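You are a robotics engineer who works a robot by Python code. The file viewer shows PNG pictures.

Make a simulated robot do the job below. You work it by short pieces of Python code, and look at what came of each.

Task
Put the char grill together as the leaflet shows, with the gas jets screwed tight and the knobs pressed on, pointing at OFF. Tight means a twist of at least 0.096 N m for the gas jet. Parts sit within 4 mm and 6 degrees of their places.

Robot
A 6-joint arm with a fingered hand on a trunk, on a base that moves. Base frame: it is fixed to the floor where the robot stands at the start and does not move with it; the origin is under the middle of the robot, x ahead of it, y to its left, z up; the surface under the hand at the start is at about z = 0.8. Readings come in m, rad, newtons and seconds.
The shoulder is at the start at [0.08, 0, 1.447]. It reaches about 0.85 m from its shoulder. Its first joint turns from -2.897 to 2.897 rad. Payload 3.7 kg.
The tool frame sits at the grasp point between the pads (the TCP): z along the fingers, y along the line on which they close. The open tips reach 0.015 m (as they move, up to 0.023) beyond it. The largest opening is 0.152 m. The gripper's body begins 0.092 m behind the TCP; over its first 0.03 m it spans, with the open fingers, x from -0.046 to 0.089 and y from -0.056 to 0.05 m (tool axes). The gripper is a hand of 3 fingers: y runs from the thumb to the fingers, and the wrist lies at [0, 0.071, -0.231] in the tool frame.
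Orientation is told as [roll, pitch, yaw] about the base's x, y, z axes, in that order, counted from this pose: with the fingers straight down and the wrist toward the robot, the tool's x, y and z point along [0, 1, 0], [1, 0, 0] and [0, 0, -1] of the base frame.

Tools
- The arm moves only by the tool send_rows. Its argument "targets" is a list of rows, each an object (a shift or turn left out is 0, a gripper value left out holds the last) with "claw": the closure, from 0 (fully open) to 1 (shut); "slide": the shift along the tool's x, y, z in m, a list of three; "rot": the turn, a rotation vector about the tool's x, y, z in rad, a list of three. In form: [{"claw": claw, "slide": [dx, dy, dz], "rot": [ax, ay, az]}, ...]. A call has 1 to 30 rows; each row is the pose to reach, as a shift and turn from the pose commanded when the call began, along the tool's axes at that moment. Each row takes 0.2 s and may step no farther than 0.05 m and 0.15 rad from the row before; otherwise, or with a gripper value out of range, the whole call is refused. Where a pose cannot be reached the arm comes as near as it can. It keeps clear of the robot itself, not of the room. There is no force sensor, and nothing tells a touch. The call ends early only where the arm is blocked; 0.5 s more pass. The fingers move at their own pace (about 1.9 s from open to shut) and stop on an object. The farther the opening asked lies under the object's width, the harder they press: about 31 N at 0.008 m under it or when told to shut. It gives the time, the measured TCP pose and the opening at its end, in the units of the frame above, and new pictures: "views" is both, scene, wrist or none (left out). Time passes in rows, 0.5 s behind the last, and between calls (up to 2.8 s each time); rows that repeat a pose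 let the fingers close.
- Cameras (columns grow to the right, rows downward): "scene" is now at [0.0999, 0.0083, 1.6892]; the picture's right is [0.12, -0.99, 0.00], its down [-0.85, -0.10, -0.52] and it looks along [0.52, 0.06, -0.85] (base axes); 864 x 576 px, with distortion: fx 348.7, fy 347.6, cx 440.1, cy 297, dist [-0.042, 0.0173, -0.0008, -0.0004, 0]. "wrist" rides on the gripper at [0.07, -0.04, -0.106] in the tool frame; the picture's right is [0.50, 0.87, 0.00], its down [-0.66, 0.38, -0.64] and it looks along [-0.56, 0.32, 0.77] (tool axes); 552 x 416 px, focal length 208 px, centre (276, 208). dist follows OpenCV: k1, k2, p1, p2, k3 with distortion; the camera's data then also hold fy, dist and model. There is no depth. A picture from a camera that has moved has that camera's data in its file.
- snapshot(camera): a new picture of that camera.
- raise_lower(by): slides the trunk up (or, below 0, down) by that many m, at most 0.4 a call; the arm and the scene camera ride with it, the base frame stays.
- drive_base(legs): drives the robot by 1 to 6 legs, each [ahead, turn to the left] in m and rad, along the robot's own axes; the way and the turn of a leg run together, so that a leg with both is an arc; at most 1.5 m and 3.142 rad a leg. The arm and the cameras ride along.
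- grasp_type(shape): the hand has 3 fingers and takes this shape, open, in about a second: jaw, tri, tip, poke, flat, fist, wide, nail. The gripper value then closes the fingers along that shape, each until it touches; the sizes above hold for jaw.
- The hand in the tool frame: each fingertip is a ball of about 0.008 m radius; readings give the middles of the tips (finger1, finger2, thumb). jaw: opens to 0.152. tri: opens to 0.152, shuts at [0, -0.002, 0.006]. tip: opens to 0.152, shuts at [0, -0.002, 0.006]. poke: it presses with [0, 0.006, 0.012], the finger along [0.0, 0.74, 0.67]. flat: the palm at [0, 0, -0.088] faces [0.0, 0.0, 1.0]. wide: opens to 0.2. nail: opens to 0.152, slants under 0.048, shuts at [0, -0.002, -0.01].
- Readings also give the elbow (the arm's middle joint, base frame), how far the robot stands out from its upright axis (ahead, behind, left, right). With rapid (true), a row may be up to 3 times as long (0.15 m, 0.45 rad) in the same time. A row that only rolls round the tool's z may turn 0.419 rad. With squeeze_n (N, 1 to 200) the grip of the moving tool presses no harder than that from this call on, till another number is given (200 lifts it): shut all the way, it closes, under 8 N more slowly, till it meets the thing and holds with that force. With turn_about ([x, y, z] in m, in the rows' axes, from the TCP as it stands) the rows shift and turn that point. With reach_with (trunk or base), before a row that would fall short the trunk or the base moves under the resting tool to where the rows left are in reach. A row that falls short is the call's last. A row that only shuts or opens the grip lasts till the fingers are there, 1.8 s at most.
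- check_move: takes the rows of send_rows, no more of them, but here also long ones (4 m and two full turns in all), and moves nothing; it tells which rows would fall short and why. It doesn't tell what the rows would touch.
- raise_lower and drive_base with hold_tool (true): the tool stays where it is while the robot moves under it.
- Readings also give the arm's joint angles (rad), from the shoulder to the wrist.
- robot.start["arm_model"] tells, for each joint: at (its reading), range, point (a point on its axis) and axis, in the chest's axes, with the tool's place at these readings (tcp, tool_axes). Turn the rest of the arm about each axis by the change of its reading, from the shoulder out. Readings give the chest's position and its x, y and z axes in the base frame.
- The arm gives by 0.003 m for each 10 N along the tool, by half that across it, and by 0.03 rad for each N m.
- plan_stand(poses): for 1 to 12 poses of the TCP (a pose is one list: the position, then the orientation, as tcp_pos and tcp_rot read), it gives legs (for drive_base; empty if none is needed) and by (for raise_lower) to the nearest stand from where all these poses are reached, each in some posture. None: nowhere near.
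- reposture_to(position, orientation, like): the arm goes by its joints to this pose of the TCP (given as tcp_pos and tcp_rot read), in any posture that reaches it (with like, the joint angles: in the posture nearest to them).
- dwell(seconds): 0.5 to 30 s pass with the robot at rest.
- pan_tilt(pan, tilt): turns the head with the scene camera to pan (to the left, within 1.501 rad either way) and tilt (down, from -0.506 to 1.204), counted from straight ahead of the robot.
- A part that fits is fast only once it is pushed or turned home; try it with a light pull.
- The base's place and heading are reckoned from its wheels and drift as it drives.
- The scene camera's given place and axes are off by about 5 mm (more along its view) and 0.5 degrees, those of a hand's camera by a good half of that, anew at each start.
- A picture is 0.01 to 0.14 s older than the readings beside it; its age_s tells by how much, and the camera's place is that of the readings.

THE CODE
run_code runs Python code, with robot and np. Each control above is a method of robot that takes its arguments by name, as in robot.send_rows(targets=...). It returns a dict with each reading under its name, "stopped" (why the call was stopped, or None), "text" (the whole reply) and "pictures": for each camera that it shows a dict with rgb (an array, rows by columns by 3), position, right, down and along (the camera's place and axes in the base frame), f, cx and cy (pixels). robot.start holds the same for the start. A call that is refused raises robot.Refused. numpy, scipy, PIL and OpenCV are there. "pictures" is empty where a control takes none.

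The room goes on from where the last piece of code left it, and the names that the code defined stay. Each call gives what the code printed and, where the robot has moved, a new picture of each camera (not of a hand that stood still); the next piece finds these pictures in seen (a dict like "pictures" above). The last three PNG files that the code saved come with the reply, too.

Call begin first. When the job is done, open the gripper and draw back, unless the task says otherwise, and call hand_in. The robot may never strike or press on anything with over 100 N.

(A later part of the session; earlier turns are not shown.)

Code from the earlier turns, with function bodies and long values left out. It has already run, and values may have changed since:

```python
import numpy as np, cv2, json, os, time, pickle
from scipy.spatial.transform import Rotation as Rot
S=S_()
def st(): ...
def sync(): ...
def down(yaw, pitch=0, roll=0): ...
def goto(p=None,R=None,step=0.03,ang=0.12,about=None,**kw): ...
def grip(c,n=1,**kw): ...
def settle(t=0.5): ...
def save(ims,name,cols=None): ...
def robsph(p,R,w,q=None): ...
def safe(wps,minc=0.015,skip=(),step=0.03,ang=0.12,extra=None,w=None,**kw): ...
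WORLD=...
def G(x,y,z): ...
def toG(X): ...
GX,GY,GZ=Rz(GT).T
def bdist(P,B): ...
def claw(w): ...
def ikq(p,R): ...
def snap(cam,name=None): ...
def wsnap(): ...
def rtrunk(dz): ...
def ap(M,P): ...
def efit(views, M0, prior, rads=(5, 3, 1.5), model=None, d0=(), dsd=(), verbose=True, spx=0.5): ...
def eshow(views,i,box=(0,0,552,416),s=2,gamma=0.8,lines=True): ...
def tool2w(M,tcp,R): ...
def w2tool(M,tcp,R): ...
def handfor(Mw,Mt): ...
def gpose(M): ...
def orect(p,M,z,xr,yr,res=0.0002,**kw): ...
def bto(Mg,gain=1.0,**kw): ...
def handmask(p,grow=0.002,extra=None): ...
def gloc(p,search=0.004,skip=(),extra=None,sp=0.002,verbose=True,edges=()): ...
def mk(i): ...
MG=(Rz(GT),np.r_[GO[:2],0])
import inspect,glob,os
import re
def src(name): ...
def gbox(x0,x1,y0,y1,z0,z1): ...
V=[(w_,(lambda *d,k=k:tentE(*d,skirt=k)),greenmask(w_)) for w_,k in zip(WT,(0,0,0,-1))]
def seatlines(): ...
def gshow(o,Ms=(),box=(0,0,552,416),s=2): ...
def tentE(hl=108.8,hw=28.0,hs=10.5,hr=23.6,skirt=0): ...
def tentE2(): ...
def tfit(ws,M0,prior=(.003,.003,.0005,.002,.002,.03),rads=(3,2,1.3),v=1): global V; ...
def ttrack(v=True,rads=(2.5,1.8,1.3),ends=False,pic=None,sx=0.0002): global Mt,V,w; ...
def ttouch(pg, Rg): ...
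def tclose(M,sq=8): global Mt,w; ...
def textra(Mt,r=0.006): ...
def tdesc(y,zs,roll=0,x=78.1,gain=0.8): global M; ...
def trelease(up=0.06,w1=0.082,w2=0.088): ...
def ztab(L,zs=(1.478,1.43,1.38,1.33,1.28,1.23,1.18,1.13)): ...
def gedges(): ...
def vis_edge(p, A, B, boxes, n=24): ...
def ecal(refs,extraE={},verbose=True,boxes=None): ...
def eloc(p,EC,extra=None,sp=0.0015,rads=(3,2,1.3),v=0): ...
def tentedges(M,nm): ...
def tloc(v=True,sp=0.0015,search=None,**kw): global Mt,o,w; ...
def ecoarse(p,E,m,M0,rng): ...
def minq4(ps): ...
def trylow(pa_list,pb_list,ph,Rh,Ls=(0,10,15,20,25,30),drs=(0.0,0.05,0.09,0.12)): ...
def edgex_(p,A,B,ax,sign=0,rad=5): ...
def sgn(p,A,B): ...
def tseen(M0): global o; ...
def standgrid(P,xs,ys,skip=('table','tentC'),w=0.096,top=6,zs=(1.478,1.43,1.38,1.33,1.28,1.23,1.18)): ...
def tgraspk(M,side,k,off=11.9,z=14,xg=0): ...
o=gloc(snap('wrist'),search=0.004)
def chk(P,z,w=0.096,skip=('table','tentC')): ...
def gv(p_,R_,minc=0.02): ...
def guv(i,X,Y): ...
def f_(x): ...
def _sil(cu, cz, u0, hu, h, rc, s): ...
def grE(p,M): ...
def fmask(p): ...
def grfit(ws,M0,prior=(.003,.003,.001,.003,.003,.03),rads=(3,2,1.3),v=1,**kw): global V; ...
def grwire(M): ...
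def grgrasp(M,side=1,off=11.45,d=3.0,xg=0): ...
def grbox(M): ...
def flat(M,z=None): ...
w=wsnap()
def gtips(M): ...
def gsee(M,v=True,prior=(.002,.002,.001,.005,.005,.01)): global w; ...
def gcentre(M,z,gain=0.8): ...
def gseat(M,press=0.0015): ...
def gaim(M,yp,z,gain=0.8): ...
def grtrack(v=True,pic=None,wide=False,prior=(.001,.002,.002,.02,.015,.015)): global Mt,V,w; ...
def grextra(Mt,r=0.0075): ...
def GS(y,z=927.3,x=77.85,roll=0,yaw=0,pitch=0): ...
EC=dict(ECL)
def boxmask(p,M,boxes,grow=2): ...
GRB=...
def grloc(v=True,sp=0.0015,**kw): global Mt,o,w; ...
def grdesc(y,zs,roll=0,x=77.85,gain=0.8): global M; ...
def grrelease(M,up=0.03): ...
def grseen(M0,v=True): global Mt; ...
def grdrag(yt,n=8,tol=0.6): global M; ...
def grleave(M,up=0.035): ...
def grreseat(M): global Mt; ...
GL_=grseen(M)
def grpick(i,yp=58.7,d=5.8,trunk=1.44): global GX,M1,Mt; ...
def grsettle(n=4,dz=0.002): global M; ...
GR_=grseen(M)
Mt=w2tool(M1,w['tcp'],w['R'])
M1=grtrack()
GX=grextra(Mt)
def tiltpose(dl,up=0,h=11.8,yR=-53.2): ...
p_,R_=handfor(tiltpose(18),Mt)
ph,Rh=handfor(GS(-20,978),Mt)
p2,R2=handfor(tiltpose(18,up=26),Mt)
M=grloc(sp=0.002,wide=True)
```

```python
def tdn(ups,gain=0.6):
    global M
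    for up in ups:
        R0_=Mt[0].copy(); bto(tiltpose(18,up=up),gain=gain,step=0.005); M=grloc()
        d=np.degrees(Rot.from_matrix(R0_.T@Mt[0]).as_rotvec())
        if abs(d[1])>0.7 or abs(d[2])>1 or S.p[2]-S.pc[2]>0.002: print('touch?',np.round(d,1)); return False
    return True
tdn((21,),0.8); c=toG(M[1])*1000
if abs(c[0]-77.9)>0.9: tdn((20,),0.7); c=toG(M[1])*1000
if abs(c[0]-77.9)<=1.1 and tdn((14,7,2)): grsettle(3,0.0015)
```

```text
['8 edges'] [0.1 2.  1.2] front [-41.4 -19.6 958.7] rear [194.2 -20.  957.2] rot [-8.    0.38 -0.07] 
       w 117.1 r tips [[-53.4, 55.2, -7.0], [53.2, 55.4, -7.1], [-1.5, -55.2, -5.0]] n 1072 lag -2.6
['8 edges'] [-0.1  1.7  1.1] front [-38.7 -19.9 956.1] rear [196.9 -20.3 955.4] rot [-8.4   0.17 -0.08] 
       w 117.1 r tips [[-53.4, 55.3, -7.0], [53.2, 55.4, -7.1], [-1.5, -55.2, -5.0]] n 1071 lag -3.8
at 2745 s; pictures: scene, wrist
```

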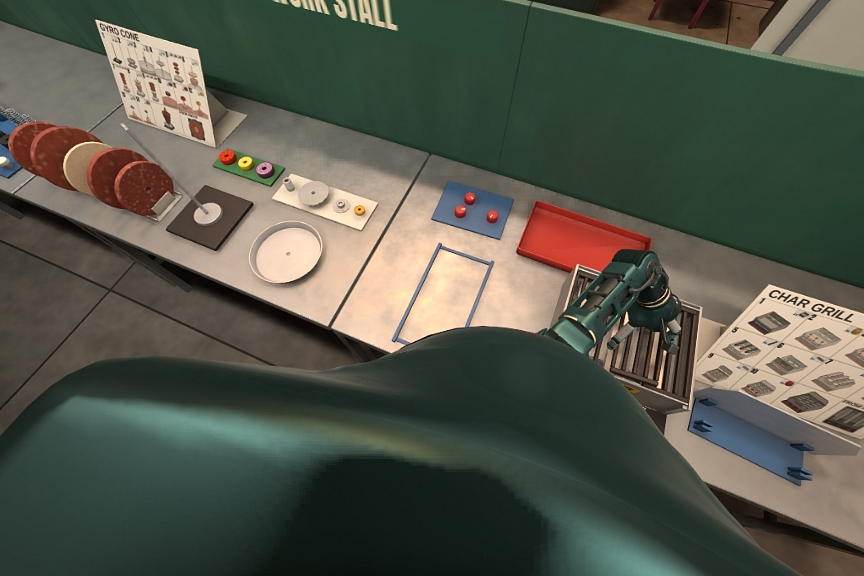

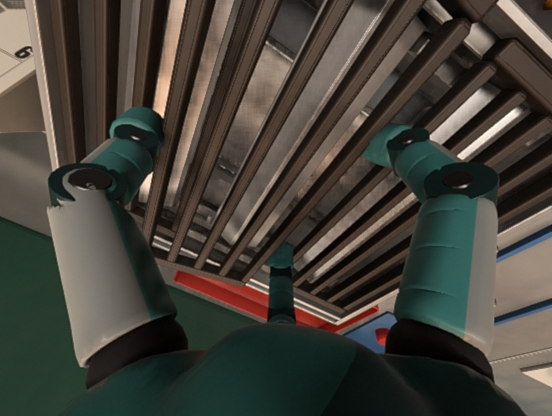

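```python
if tdn((15,8,2),0.5): grsettle(3,0.0015)
```

```text
['8 edges'] [-0.6  1.8  1. ] front [-40.1 -19.2 952.4] rear [195.5 -19.3 951.6] rot [-8.91  0.2  -0.  ] 
       w 117.1 r tips [[-53.5, 55.4, -7.1], [53.1, 55.5, -6.9], [-1.7, -55.2, -5.8]] n 1011 lag -2.7
['7 edges'] [-0.8  1.4  1.1] front [-40.8 -21.  943.8] rear [194.8 -20.8 944.3] rot [-8.49 -0.11  0.03] 
       w 117.1 r tips [[-53.5, 55.3, -7.0], [53.2, 55.6, -7.2], [-1.4, -55.1, -5.2]] n 964 lag -2.4
['7 edges'] [-0.2  1.1  1.1] front [-39.2 -19.4 939.6] rear [196.4 -19.5 938.6] rot [-8.88  0.25 -0.01] 
       w 117.1 r tips [[-53.3, 55.3, -6.7], [53.3, 55.4, -6.7], [-1.5, -55.2, -6.2]] n 1003 lag -2.6
['8 edges'] [0.7 0.5 0.2] front [-39.8 -20.5 938.3] rear [195.8 -20.3 937.4] rot [-9.19  0.23  0.07] 
       w 117.1 r tips [[-53.3, 55.4, -6.6], [53.3, 55.3, -6.5], [-1.6, -55.2, -6.8]] n 1014 lag -1.0
['8 edges'] [0.4 1.1 0.1] front [-40.5 -19.7 937.3] rear [195.1 -20.3 937.2] rot [-9.03  0.03 -0.13] 
       w 117.4 r tips [[-53.0, 55.4, -6.6], [53.6, 55.4, -6.8], [-1.2, -55.2, -6.4]] n 991 lag 0.1
['8 edges'] [0.  1.8 1.1] front [-41.  -19.4 937.3] rear [194.6 -19.6 937.6] rot [-9.08 -0.06 -0.06] 
       w 117.4 r tips [[-52.7, 55.4, -6.8], [53.9, 55.5, -7.1], [-0.9, -55.1, -6.5]] n 1002 lag -0.3
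at 2750 s; pictures: scene, wrist
```

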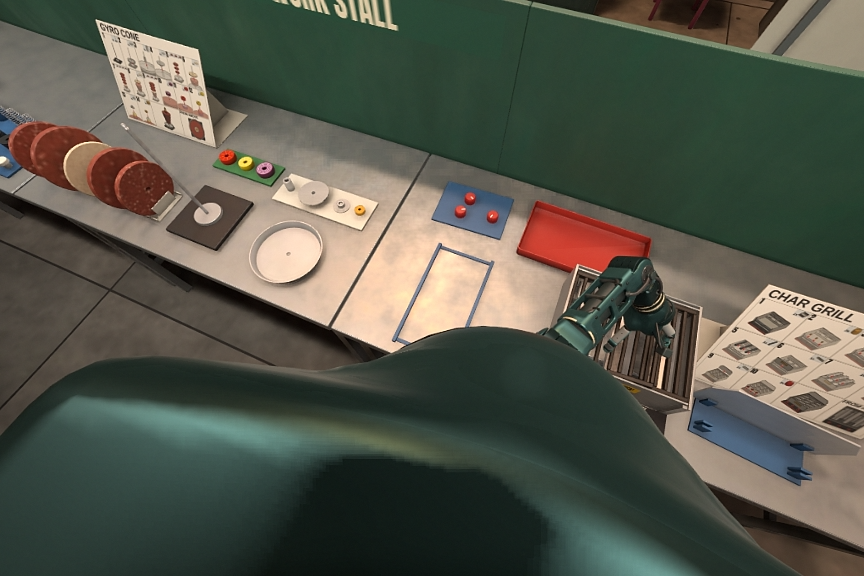

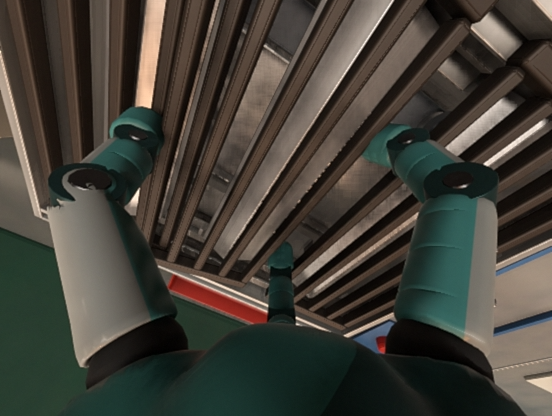

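```python
grrelease(M,up=0.032); M=grseen(M)
grip(claw(0.0755),2)
Rg=M[0]@Rot.from_rotvec([np.radians(-0.5),0,0]).as_matrix()@down(90); pg=ap(M,(0,11.45,6+12))[0]
goto(pg,Rg); settle(); M=grseen(M); Mk=tool2w(Mt,w['tcp'],w['R']); print(np.round(gtips(Mk),1).tolist())
save([eshow(V,0)] if False else [grloc.im],'a.png')
```

```text
('w 144.2 r', array([80.9, 80.5, 79.7]), array([6.5, 5.5, 6.3]))
['8 edges'] [-0.4  1.   1.2] front [-42.9 -21.8 944.4] rear [192.6 -17.8 938.4] rot [-11.68   1.35   1.1 ] 
       w 144.3 r tips [[-66.5, 60.4, 18.2], [72.9, 56.3, 24.2], [-0.0, -64.2, 13.3]] n 964 lag -4.7
['8 edges'] [-0.4  1.1  0.5] front [-45.7 -19.5 936.9] rear [189.9 -18.9 936. ] rot [-8.56  0.2   0.17] 
       w 76.0 r tips [[-39.2, 34.6, 13.0], [40.4, 34.7, 10.8], [1.7, -34.7, 15.5]] n 816 lag -3.3
[[-39.2, 34.6, 13.0], [40.4, 34.7, 10.8], [1.7, -34.7, 15.5]]
at 2759 s; pictures: scene, wrist, a.png
```

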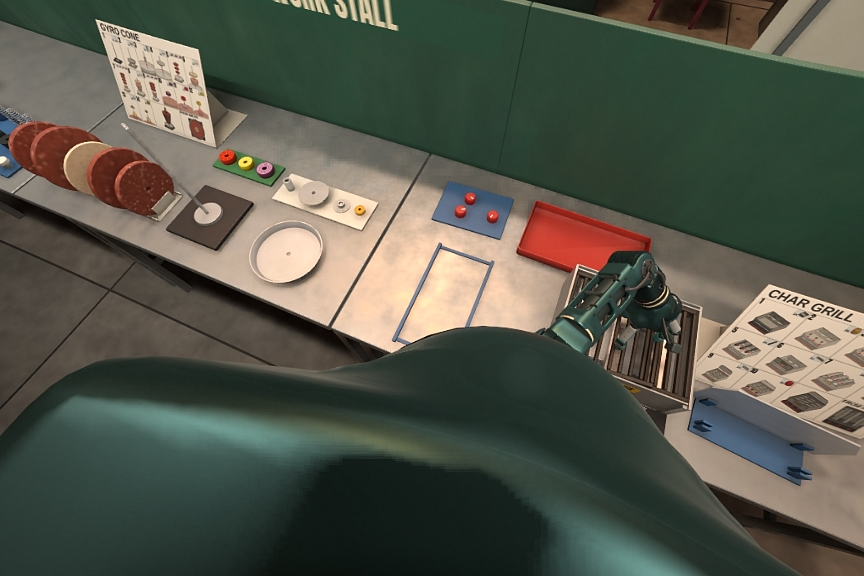

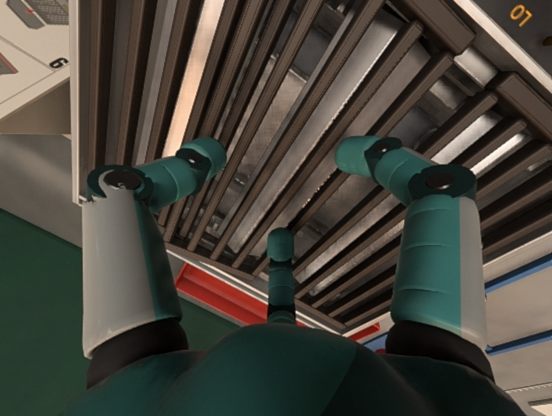

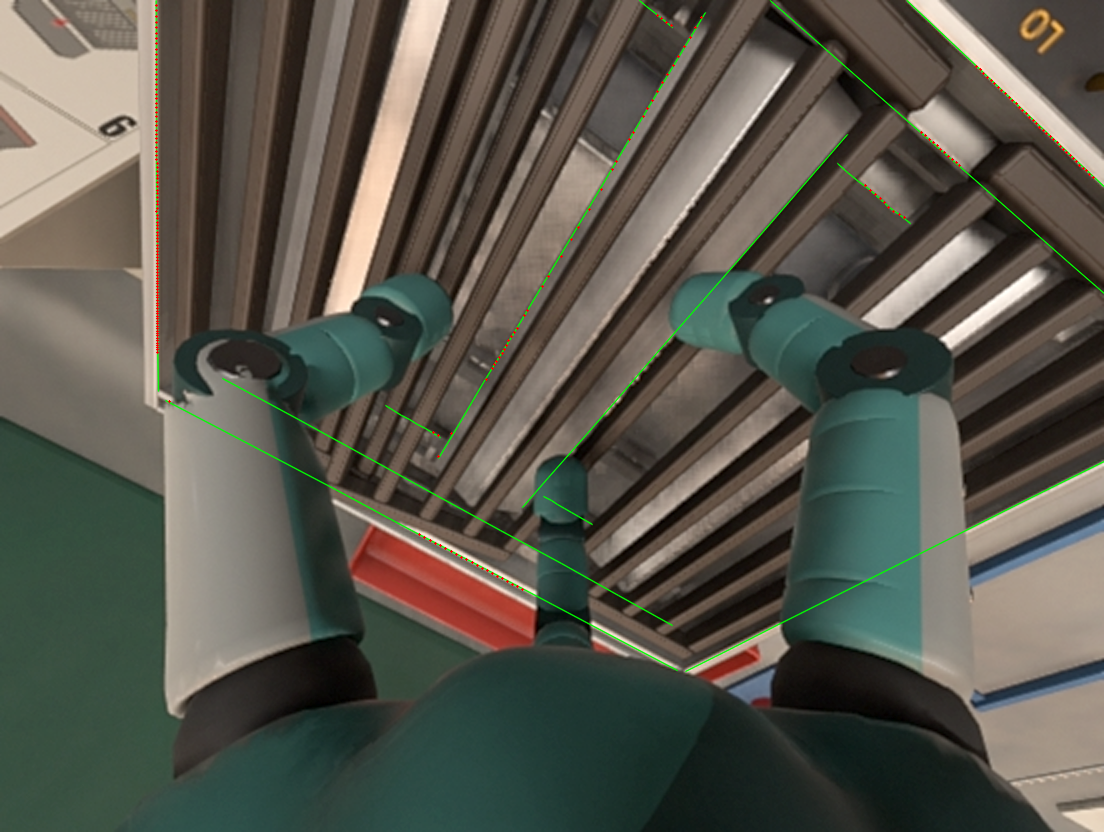

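```python
M0=GS(-19.3,936.5,x=77,roll=-8.5); Mt=w2tool(M0,o['tcp'],o['R']); M=grloc(prior=(.002,.001,.001,.01,.01,.01)); Mk=tool2w(Mt,w['tcp'],w['R']); grtrack(pic=o,v=False)
save([eshow(V,0)],'a.png'); print(np.round(Rot.from_matrix(M[0].T@S.Rc@down(90).T).as_rotvec()*57.3,1))
```

```text
['9 edges'] [-0.4  1.1  0.5] front [-40.9 -19.7 936.4] rear [194.7 -18.9 936.6] rot [-8.14 -0.07  0.2 ] 
       w 76.0 r tips [[-44.0, 34.8, 12.8], [35.6, 34.8, 10.3], [-3.0, -34.5, 15.7]] n 802 lag -3.3
[-4.   1.4  1. ]
at 2759 s; pictures: a.png
```

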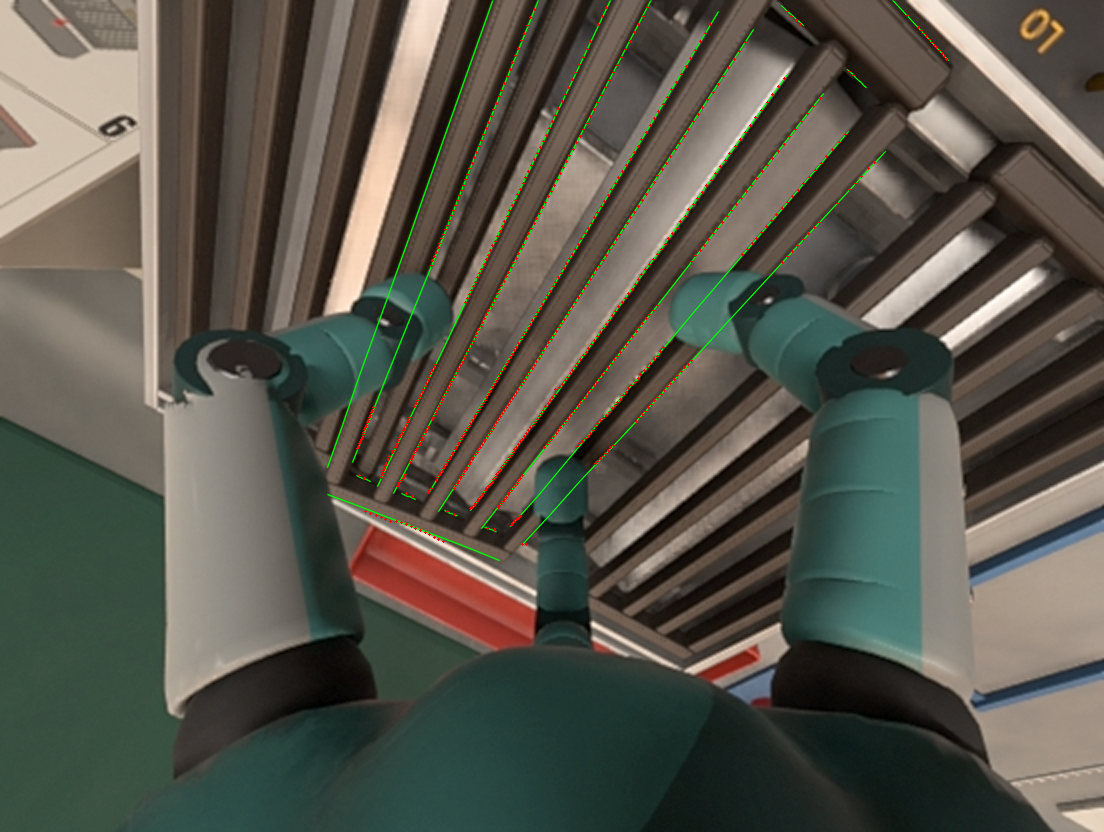

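```python
def gloc2(**kw):
    global M,Mt,w
    w_=wsnap(); Mk=tool2w(w2tool(M,o['tcp'],o['R']),o['tcp']-o['dx'][:3],Rot.from_rotvec(-o['dx'][3:]).as_matrix()@o['R']); Mt=w2tool(Mk,w_['tcp'],w_['R'])
    M=grloc(prior=(.001,.0015,.001,.01,.006,.008),**kw); return tool2w(Mt,w['tcp'],w['R'])
Rg=GS(0,roll=-8.6)[0]@down(90); goto(ap(M,(0,11.45,6+11))[0],Rg); settle(); Mk=gloc2()
for z in (7,4.2):
    gcentre(Mk,z,0.7); Mk=gloc2()
gcentre(Mk,2.5,0); Mk=gloc2(); print(np.round((S.p-S.pc)*1000,1))
```

```text
['8 edges'] [-0.4  0.9  0.2] front [-40.8 -19.8 936.4] rear [194.8 -18.5 936.9] rot [-8.21 -0.13  0.32] 
       w 76.0 r tips [[-41.3, 35.2, 8.3], [38.3, 33.3, 7.2], [-2.2, -35.2, 7.5]] n 812 lag -2.7
['9 edges'] [-0.8  0.4  0.4] front [-40.8 -19.8 936.3] rear [194.8 -18.7 936.8] rot [-8.05 -0.15  0.25] 
       w 76.0 r tips [[-40.5, 34.9, 8.1], [39.1, 33.2, 6.9], [-1.3, -35.4, 7.3]] n 819 lag -3.5
['8 edges'] [-0.4  0.7  0.9] front [-40.7 -19.7 936.5] rear [194.9 -18.7 936.8] rot [-8.13 -0.07  0.24] 
       w 75.4 r tips [[-40.1, 35.4, 6.0], [39.4, 33.7, 4.9], [-1.7, -34.6, 5.4]] n 829 lag -1.9
['8 edges'] [0.  1.9 0.8] front [-40.6 -19.7 936.5] rear [195.  -18.7 936.9] rot [-8.21 -0.09  0.24] 
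       w 75.1 r tips [[-39.9, 34.0, 2.8], [39.4, 33.9, 2.3], [-1.6, -34.5, 2.7]] n 815 lag -1.8
[-2.9 -2.7 -1.8]
at 2762 s; pictures: scene, wrist
```

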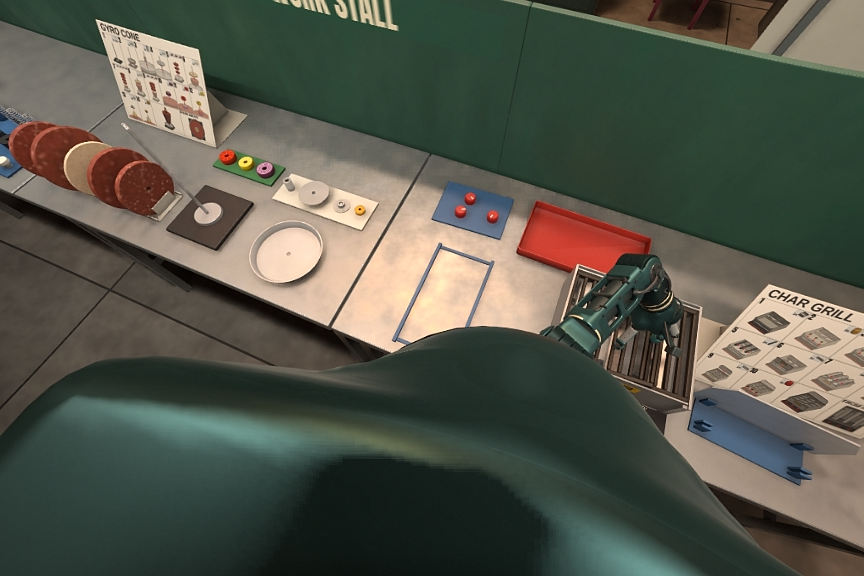

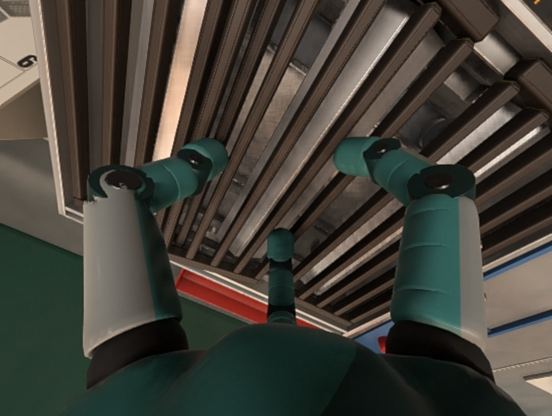

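```python
goto(S.pc+[0,0,-0.0006])
for i in range(6):
    e=-6.5-toG(M[1])[1]*1000
    if e<1: break
    d=min(e,4.5); piv=S.pc+S.Rc@[0,0.023,0.006]; dR=Rot.from_rotvec(MG[0][:,0]*np.radians(0.075*d)).as_matrix()
    goto(piv+dR@(S.pc-piv)+MG[0]@[0,d/1000,-0.00002*d],dR@S.Rc,step=0.0015); M=grloc(prior=(.0005,.0015,.001,.01,.006,.008))
Mr=grfit([o],GR_,v=0); Ml=grfit([o],GL_,v=0); print('R',gpose(Mr),'L',gpose(Ml))
```

```text
['9 edges'] [0.  1.2 0.1] front [-40.4 -17.4 936.6] rear [195.2 -16.6 936.6] rot [-8.28 -0.02  0.18] 
       w 73.9 r tips [[-40.1, 35.5, 3.4], [39.6, 34.0, 2.7], [-1.3, -34.5, 3.4]] n 843 lag -0.1
['9 edges'] [0.1 0.8 1. ] front [-40.1 -12.7 936.3] rear [195.5 -11.8 936.5] rot [-7.77 -0.07  0.23] 
       w 75.3 r tips [[-40.1, 35.4, 3.4], [39.6, 34.0, 2.5], [-1.2, -34.5, 3.3]] n 841 lag -0.8
['7 edges'] [0.4 4.  1. ] front [-40.   -6.2 935.4] rear [195.6  -5.2 935.9] rot [-7.57 -0.14  0.25] 
       w 74.6 r tips [[-40.0, 35.4, 3.6], [39.7, 34.0, 2.9], [-1.1, -34.6, 3.6]] n 796 lag -0.9
R (array([  75.8, -104.3,  931. ]), array([ 0.09, -0.31,  0.07])) L (array([ 75.8, 103.9, 925.7]), array([ 0.19,  0.58, -0.23]))
at 2766 s; pictures: scene, wrist
```

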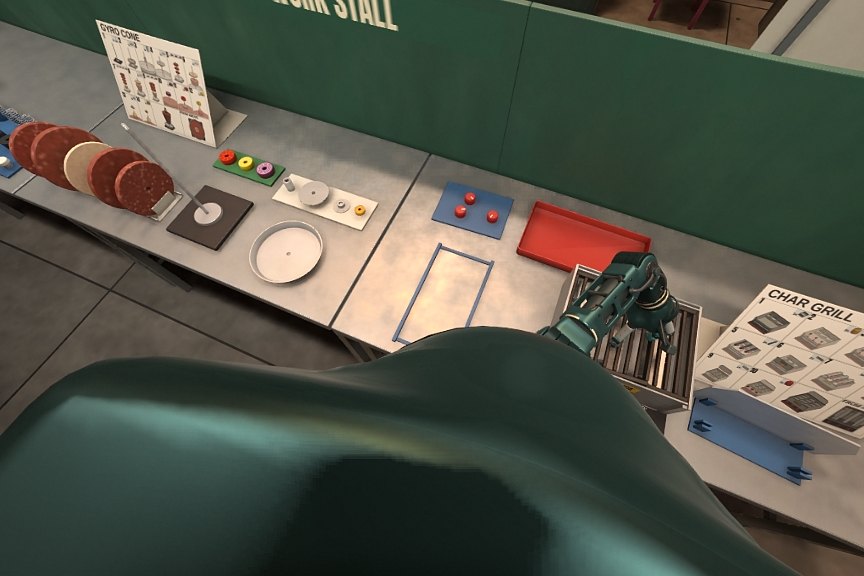

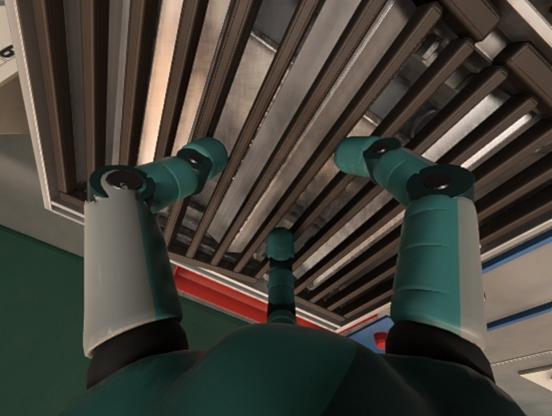

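```python
for i in range(5):
    goto(S.pc+MG[0]@[0,0.003,0],step=0.001); w=wsnap(); w['hm']=handmask(w).astype(bool)
    Ma=tool2w(Mt,w['tcp'],w['R']); piv=ap(Ma,(0,49.7,-11.8))[0]; dR=Rot.from_rotvec(Ma[0][:,0]*np.radians(-gpose(Ma)[1][0])).as_matrix(); Mb=(dR@Ma[0],piv+dR@(Ma[1]-piv))
    r=[]
    for M0 in (Ma,Mb,(Mb[0],ap(Mb,(0,-2,0))[0])):
        M_=grfit([w],M0,prior=(.0005,.0015,.001,.01,.006,.008),rads=(2.5,1.8,1.3),v=0); r.append((sum(len(o_[2]) for o_ in efit.obs),M_))
    print([(n,*gpose(M_)) for n,M_ in r]); k=int(np.argmax([a[0] for a in r])); M=r[k][1]; Mt=w2tool(M,w['tcp'],w['R'])
    if abs(gpose(M)[1][0])<3: break
M=grloc(); save([grloc.im],'a.png')
```

```text
[(872, array([ 78.5,  -5.5, 934.6]), array([-7.07,  0.01,  0.13])), (732, array([ 78.7,  -6.1, 929.7]), array([-0.92,  0.34,  0.29])), (301, array([ 77.9,  -9.1, 928.4]), array([ 0.37, -0.52,  0.34]))]
[(851, array([ 77.5,  -2.2, 934.8]), array([-7.19,  0.14,  0.33])), (721, array([ 78.6,  -2.7, 929.7]), array([-1.  ,  0.48,  0.47])), (468, array([ 76.5,  -7.2, 928.4]), array([ 0.52, -0.92, -0.66]))]
[(661, array([ 75.2,   1.2, 934.7]), array([-6.2 ,  0.55, -0.11])), (480, array([ 74.8,  -0.2, 927.7]), array([ 0.05, -0.78,  0.53])), (476, array([ 74.3,  -3.6, 924.8]), array([ 0.25,  0.54, -0.62]))]
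[(614, array([ 77.2,   2.6, 933.8]), array([-5.25, -0.03, -0.43])), (794, array([ 77. ,   2.2, 929.2]), array([ 0.07, -0.14, -0.38])), (699, array([ 76.5,   1.5, 931.8]), array([0.21, 0.95, 0.2 ]))]
['5 edges'] [-0.4  0.2  0.1] front [-41.7   3.1 928.8] rear [193.9   1.6 930.1] rot [ 0.1  -0.32 -0.38] 
       w 74.5 r tips [[-39.4, 35.1, 4.6], [38.6, 34.5, 3.3], [-0.7, -33.2, 13.1]] n 798 lag -1.7
at 2770 s; pictures: scene, wrist, a.png
```

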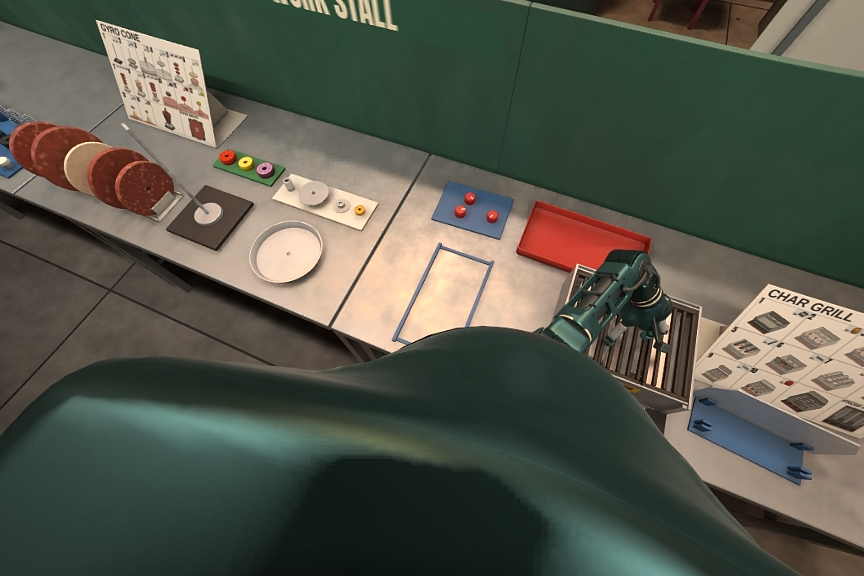

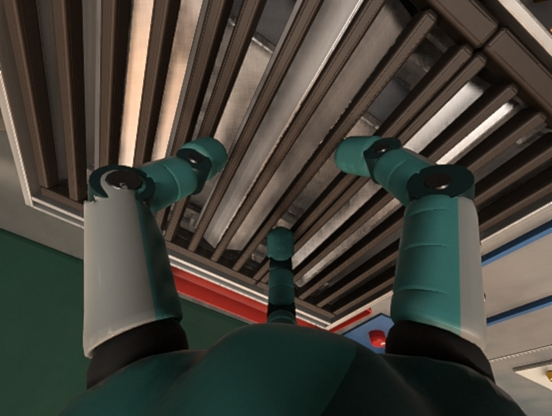

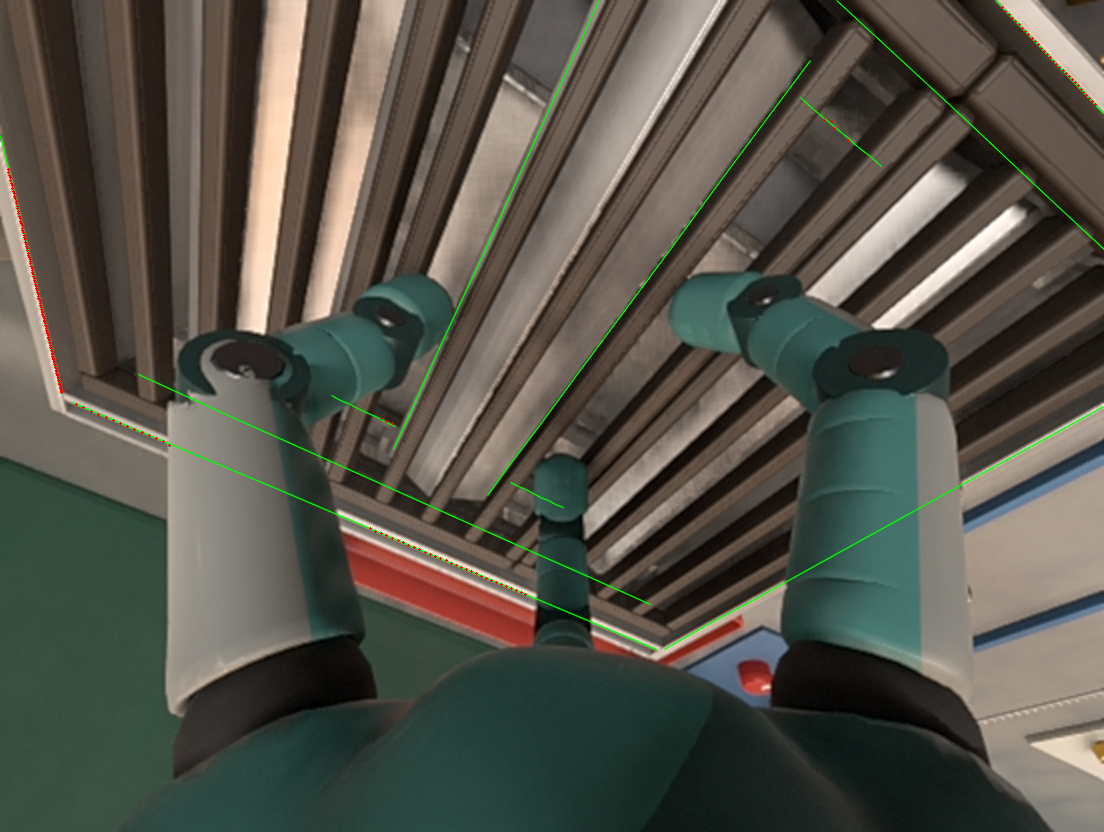

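```python
goto(S.pc+[0,0,0.012],step=0.003); goto(S.pc+[0,0,0.02],down(87)); grip(claw(0.14),1)
GM_=M; WORLD['ggM']=grbox(GM_); GRP=[GL_,GR_,GM_]
def oview(p_,a):
    safe([(p_,down(a))],minc=0.012); settle(); s_=snap('wrist')
    try: o_=gloc(s_,search=0.004); print('letters',np.round(o_['dx'][:3]*1000,1))
    except Exception as e: print(e); o_=None
    xm=np.zeros((416,552),bool)
    for Mp in GRP: xm|=boxmask(wsnap(),Mp,GRB,2)
    e_=eloc(s_,EC,xm=xm); print('edges',np.round(e_['dx'][:3]*1000,1)); return o_,e_
o1,e1=oview(G(0.06,-0.02,1.0),87); o2,e2=oview(G(0.06,0.10,1.0),87)
for e_ in (e1,e2):
    e_['hm']=handmask(e_).astype(bool)
    print([np.r_[gpose(grfit([e_],(Mp[0],np.r_[Mp[1][:2],0.9292]),prior=(.003,.003,.0004,.002,.002,.02),rads=(3,2,1.3),v=0))].round(1).tolist() for Mp in GRP])
save([orect(e1,MG,929,(-60,215),(-170,170),0.0004,grid=0.02,gamma=0.65),orect(e2,MG,929,(-60,215),(-170,170),0.0004,grid=0.02,gamma=0.65)],'a.png')
```

```text
operands could not be broadcast together with shapes (3,) (216,4) 
edges [0.5 1.9 0.1]
no features
edges [-0.7  0.6 -0.1]
[[86.4, 103.3, 929.4, 0.0, 0.5, 0.0], [77.2, -101.3, 929.7, 0.1, -0.3, 0.4], [74.7, 3.4, 930.3, 0.1, -0.4, -0.4]]
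[[78.5, 102.1, 929.4, 0.0, 0.5, -0.2], [77.7, -101.8, 929.1, 0.1, -0.4, 0.4], [77.0, 2.6, 929.1, 0.1, -0.3, -0.3]]
at 2776 s; pictures: scene, wrist, a.png
```

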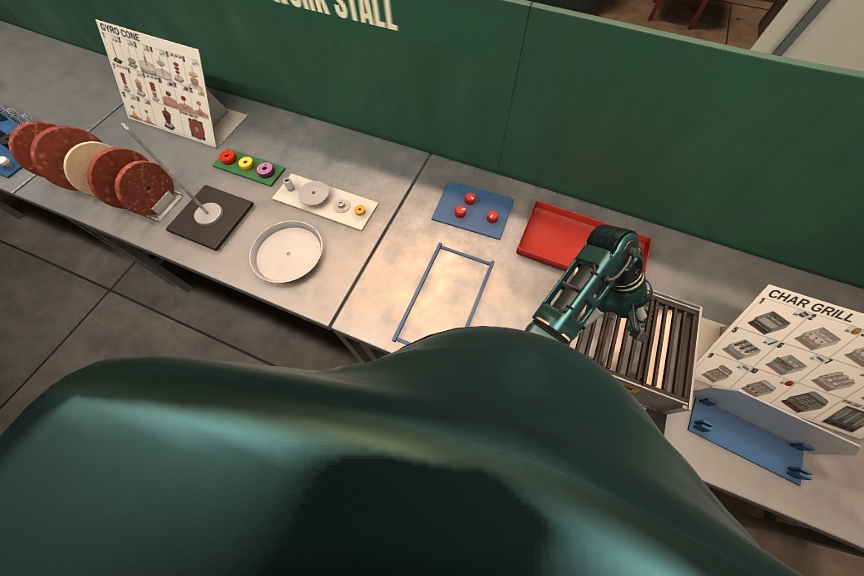

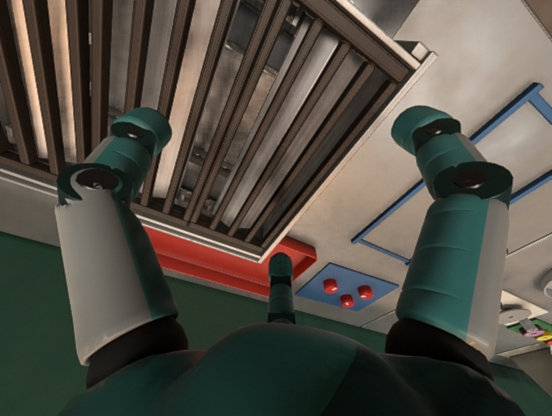

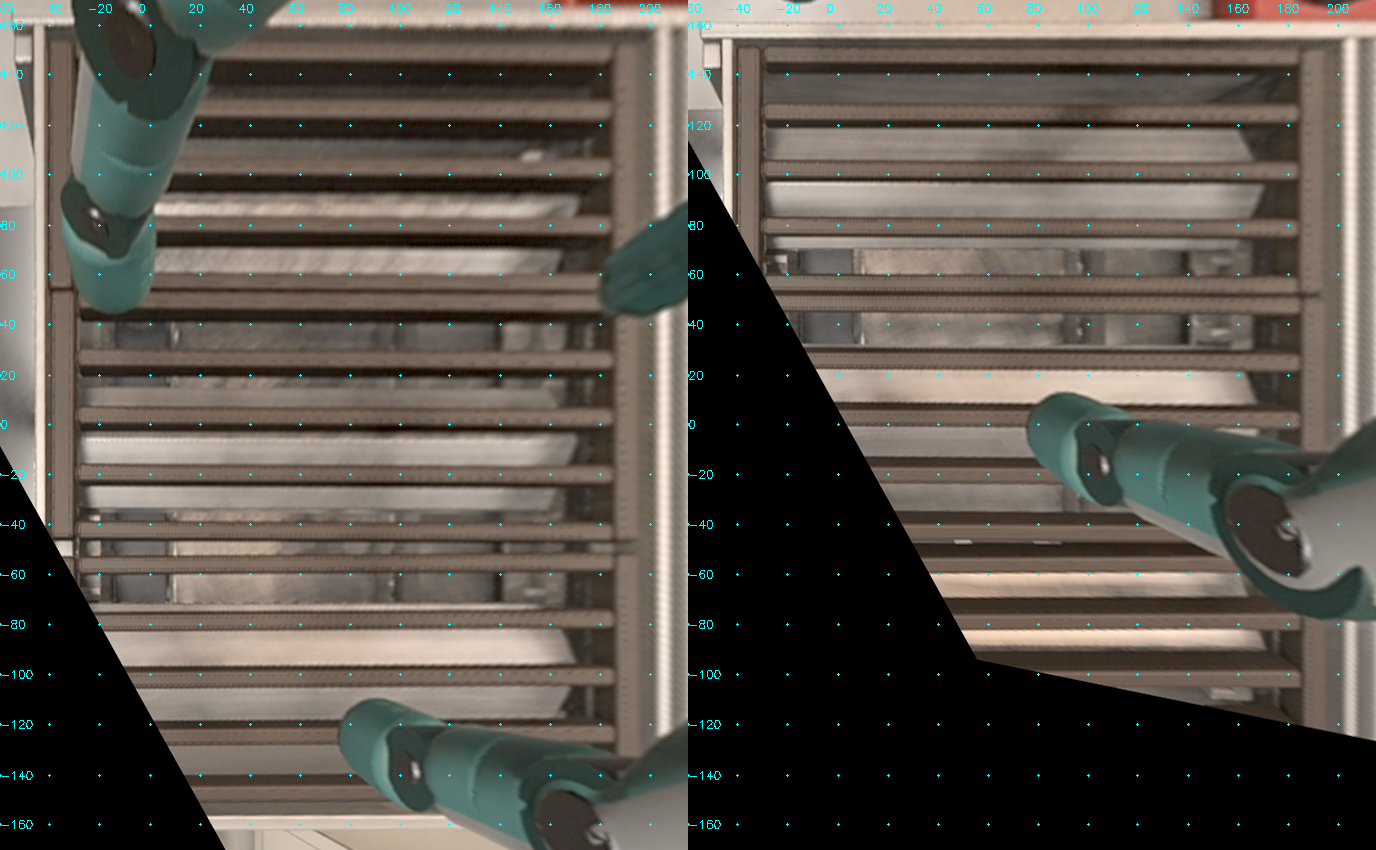

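```python
import dis
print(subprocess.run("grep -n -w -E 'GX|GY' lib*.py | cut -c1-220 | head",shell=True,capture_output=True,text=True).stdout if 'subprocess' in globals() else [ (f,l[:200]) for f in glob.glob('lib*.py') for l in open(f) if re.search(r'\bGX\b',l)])
names={'GX','GV','GD','TX','TD','TM','TR','TL','EC','HL','HM','HR','RL','RR','PR','MT','MC','WT','WG','MF','Gs','G1','M0','M1','V','GRP','GRB','MA_','gbox','flat','chk','stands','tv','gv','ztab','sM','sL','sR','xs','ys','res','pts','s','t','c','p','H','code','ps','d','f','r','k','e','i','a','b'}
for k_,v_ in list(globals().items()):
    if isinstance(v_,types.FunctionType):
        def gl(co):
            out={i_.argval for i_ in dis.get_instructions(co) if i_.opname=='LOAD_GLOBAL'}
            for c_ in co.co_consts:
                if isinstance(c_,types.CodeType): out|=gl(c_)
            return out
        u_=gl(v_.__code__)&names
        if u_: print(k_,sorted(u_),end='; ')
```

```text
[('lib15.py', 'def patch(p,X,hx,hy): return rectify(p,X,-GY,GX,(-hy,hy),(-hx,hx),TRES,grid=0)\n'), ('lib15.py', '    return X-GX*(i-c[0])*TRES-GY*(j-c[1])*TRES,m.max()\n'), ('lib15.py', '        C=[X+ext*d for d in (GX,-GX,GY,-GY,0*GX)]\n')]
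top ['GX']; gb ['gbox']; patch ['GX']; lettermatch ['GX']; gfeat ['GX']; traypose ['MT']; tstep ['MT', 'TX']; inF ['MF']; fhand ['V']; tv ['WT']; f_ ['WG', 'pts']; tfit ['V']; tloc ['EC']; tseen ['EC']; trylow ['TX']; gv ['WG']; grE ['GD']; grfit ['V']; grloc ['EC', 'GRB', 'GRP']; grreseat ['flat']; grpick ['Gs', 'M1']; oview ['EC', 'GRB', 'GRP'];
at 2776 s; pictures: none, as the robot has not moved
```

```python
GX=MG[0][:,0].copy(); print(GY, MG[0][:,1]); gb=gbox
GL_=GS(102.5,929.2,x=78.5); GR_=GS(-101.5,929.2,x=77.3,yaw=0.4); GRP=[GL_,GR_]
grip(claw(0.0755),2); M=GS(2.8,929.2,x=76.7,yaw=-0.35)
pg,Rg=grgrasp(M,d=-25); safe([(pg,Rg)],minc=0.008); rtrunk(-0.012) 
M=grreseat(M)
for i in range(4):
    e=0.9-toG(M[1])[1]*1000
    if e>-0.5: break
    goto(S.pc+MG[0]@[0.0004,max(e,-2)/1000,0],step=0.001); M=grloc()
print(np.round((S.p-S.pc)*1000,1)); rtrunk(1.478-S.chest[2]); GM_=grseen(M)
```

```text
[0.0506 0.9987 0.    ] [0.0506 0.9987 0.    ]
w 74.0 r [ 580.8 -198.5  928.9] [ 0.17  0.01 -3.26] tips [[-38.0, 34.8, 1.9], [40.1, 34.2, 3.9], [0.8, -33.1, 3.4]] lag [-6.8 -1.5  1.7]
['6 edges'] [-0.1  0.7  0.4] front [-40.    3.8 929.6] rear [195.6   2.6 929.1] rot [ 0.26  0.12 -0.28] 
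       w 74.0 r tips [[-38.0, 34.8, 1.9], [40.1, 34.2, 3.9], [0.8, -33.1, 3.4]] n 814 lag 1.7
['5 edges'] [0.7 1.5 1. ] front [-39.    3.6 929.5] rear [196.6   2.8 928.2] rot [ 0.11  0.32 -0.2 ] 
       w 74.8 r tips [[-40.3, 34.4, 2.2], [39.8, 34.3, 3.1], [-0.1, -33.7, 2.8]] n 804 lag 0.1
['5 edges'] [0.  2.1 0.6] front [-38.9   1.8 929.7] rear [196.7   0.6 928. ] rot [ 0.1   0.42 -0.29] 
       w 74.6 r tips [[-40.5, 34.5, 2.0], [39.6, 34.4, 3.1], [-0.3, -33.7, 2.9]] n 819 lag 1.0
[-7.7 -2.2  1. ]
trunk short 0.005600000000000049
['6 edges'] [-0.7  1.6  0.8] front [-40.4   1.5 929. ] rear [195.2  -0.1 929.2] rot [-0.06 -0.06 -0.4 ] 
       w 76.5 r tips [[-38.6, 33.2, 10.9], [41.5, 33.0, 11.5], [1.8, -37.5, 11.6]] n 805 lag 0.0
at 2788 s; pictures: scene, wrist
```

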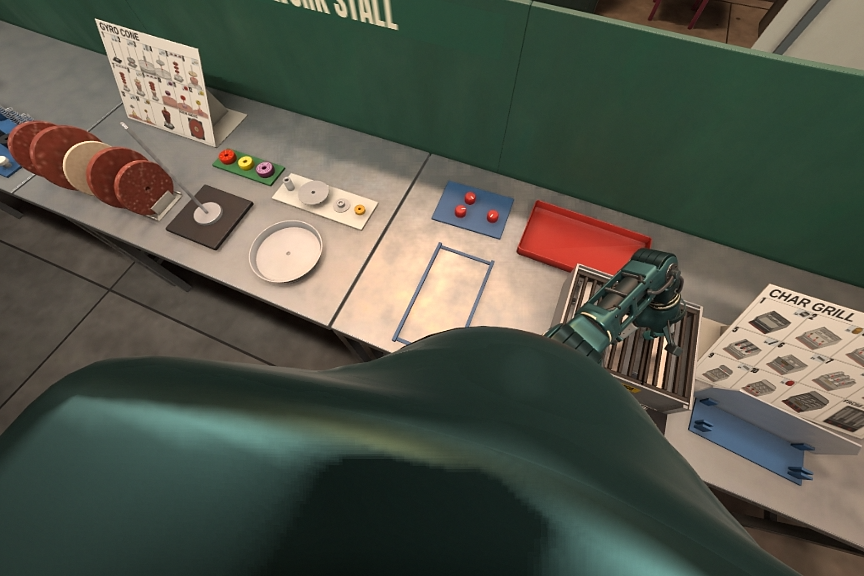

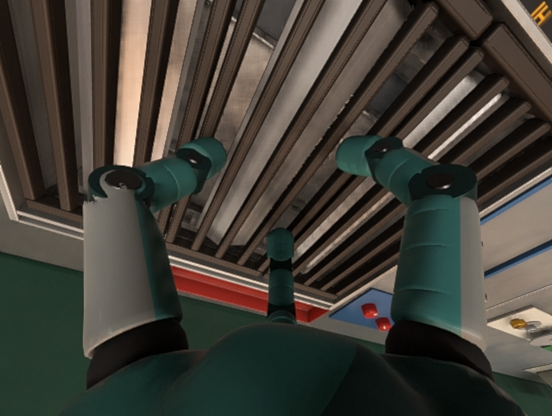

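```python
st()
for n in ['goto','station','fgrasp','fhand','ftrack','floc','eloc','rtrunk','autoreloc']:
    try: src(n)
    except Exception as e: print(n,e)
print(WORLD.keys())
```

```text
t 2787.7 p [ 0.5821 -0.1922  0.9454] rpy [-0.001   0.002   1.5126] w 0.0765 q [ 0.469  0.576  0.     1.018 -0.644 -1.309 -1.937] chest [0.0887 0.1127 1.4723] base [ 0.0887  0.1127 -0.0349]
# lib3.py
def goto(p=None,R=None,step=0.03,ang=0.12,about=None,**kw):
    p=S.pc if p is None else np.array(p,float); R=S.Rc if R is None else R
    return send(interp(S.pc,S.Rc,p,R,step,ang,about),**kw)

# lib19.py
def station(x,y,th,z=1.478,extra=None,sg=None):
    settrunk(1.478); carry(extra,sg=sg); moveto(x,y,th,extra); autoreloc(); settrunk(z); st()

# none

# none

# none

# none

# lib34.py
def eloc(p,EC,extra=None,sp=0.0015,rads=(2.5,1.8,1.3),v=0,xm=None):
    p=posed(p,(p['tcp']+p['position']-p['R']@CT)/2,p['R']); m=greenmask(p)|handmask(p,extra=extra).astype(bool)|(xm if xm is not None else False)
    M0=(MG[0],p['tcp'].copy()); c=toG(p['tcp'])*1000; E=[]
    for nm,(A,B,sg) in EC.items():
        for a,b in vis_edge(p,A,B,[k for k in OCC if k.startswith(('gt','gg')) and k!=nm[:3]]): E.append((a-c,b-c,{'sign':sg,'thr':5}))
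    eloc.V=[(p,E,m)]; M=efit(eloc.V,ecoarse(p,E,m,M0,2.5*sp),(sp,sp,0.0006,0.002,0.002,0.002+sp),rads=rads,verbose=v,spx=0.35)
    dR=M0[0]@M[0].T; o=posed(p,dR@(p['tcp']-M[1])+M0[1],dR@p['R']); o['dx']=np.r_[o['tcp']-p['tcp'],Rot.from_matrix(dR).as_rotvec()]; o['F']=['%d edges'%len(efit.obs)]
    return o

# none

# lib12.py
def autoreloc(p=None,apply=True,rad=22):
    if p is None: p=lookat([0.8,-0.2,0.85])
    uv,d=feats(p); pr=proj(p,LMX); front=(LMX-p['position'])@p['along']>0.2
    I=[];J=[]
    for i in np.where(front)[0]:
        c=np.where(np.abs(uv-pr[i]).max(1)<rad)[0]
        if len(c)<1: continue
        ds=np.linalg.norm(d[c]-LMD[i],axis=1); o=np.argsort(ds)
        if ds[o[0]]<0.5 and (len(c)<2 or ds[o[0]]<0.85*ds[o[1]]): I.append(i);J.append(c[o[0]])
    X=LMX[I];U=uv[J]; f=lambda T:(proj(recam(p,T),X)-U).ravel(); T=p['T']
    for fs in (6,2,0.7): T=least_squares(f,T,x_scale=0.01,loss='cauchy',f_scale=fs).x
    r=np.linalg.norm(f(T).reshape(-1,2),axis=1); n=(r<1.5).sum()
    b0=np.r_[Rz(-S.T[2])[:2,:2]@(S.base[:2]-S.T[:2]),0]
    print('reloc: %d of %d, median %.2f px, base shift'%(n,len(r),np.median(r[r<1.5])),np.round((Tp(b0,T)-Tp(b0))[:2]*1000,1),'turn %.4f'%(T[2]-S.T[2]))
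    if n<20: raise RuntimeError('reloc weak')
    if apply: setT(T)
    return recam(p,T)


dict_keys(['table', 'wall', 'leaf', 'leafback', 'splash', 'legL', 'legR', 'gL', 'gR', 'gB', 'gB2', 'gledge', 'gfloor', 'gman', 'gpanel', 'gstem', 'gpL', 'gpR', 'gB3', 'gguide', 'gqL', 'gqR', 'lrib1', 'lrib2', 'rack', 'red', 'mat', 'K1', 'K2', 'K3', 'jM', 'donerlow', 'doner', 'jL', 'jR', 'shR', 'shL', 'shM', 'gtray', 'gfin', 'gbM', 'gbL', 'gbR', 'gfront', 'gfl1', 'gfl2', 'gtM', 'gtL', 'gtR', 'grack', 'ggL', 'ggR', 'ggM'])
at 2788 s; pictures: none, as the robot has not moved
```

```python
import inspect,glob,os
goto(S.pc+[0,0,0.05]); st()
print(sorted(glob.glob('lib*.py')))
import subprocess
print(subprocess.run("grep -n '^def ' lib*.py | awk -F'[:(]' '{printf \"%s:%s \", $1,$3}' | sed 's/def //g; s/.py//g'",shell=True,capture_output=True,text=True).stdout)
print(WORLD['splash'], WORLD['rack'], WORLD['gB'],WORLD['gB2'],WORLD['gB3'])
```

```text
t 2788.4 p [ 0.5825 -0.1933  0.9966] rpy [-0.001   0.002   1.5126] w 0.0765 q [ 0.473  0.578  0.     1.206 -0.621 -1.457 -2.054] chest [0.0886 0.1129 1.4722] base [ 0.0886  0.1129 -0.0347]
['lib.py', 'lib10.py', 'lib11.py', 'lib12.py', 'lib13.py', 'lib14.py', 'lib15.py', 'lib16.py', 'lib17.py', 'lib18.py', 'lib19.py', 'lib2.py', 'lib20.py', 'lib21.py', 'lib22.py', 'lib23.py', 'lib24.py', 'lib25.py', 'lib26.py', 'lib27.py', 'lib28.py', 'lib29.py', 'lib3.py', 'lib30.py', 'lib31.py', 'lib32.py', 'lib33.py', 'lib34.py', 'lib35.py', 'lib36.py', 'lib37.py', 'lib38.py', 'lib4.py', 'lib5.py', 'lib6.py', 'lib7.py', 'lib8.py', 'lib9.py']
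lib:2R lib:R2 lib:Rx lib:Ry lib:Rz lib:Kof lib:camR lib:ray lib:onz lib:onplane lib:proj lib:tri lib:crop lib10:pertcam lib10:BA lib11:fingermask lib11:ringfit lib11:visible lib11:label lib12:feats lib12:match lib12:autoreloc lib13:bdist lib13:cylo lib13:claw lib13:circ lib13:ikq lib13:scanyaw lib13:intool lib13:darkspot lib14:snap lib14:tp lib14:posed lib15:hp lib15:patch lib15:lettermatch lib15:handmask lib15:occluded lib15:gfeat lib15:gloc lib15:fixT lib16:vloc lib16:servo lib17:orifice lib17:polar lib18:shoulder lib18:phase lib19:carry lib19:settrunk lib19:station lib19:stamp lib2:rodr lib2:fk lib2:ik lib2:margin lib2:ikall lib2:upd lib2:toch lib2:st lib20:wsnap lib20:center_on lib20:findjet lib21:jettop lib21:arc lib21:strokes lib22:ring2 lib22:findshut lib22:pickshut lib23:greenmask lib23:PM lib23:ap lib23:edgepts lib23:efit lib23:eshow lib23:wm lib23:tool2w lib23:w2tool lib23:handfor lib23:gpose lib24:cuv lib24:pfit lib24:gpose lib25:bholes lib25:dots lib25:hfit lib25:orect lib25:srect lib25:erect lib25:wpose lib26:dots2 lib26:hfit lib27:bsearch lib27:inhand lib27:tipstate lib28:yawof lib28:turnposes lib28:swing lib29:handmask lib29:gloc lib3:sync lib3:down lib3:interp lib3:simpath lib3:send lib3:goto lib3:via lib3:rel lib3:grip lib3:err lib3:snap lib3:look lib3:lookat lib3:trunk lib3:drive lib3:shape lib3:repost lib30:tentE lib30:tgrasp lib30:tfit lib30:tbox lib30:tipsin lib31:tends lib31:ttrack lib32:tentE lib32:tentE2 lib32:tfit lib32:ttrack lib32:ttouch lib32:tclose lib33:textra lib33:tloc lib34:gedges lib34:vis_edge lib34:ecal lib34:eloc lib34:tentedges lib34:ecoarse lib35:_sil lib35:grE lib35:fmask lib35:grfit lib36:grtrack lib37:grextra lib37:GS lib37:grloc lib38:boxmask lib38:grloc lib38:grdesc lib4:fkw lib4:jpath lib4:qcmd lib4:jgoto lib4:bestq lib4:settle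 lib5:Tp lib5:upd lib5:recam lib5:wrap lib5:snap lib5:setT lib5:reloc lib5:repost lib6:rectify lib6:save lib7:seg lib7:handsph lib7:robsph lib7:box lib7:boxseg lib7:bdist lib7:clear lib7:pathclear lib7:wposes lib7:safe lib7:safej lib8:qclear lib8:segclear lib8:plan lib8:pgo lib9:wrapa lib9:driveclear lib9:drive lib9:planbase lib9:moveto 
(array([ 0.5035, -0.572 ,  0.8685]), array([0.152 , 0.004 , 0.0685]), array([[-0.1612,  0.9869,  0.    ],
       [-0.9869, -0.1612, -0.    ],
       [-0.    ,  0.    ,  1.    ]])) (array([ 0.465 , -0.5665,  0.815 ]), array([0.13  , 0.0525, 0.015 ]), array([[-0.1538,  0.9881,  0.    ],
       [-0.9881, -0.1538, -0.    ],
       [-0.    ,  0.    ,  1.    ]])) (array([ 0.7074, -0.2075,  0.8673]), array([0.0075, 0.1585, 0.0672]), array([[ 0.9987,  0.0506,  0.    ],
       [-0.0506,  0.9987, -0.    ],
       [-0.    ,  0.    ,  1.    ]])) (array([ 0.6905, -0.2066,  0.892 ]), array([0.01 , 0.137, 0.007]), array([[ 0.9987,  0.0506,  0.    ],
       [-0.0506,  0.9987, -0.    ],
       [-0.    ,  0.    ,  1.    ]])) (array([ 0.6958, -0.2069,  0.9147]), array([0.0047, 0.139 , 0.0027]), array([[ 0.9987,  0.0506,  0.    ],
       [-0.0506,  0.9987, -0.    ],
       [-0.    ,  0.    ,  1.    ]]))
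at 2788 s; pictures: scene, wrist
```

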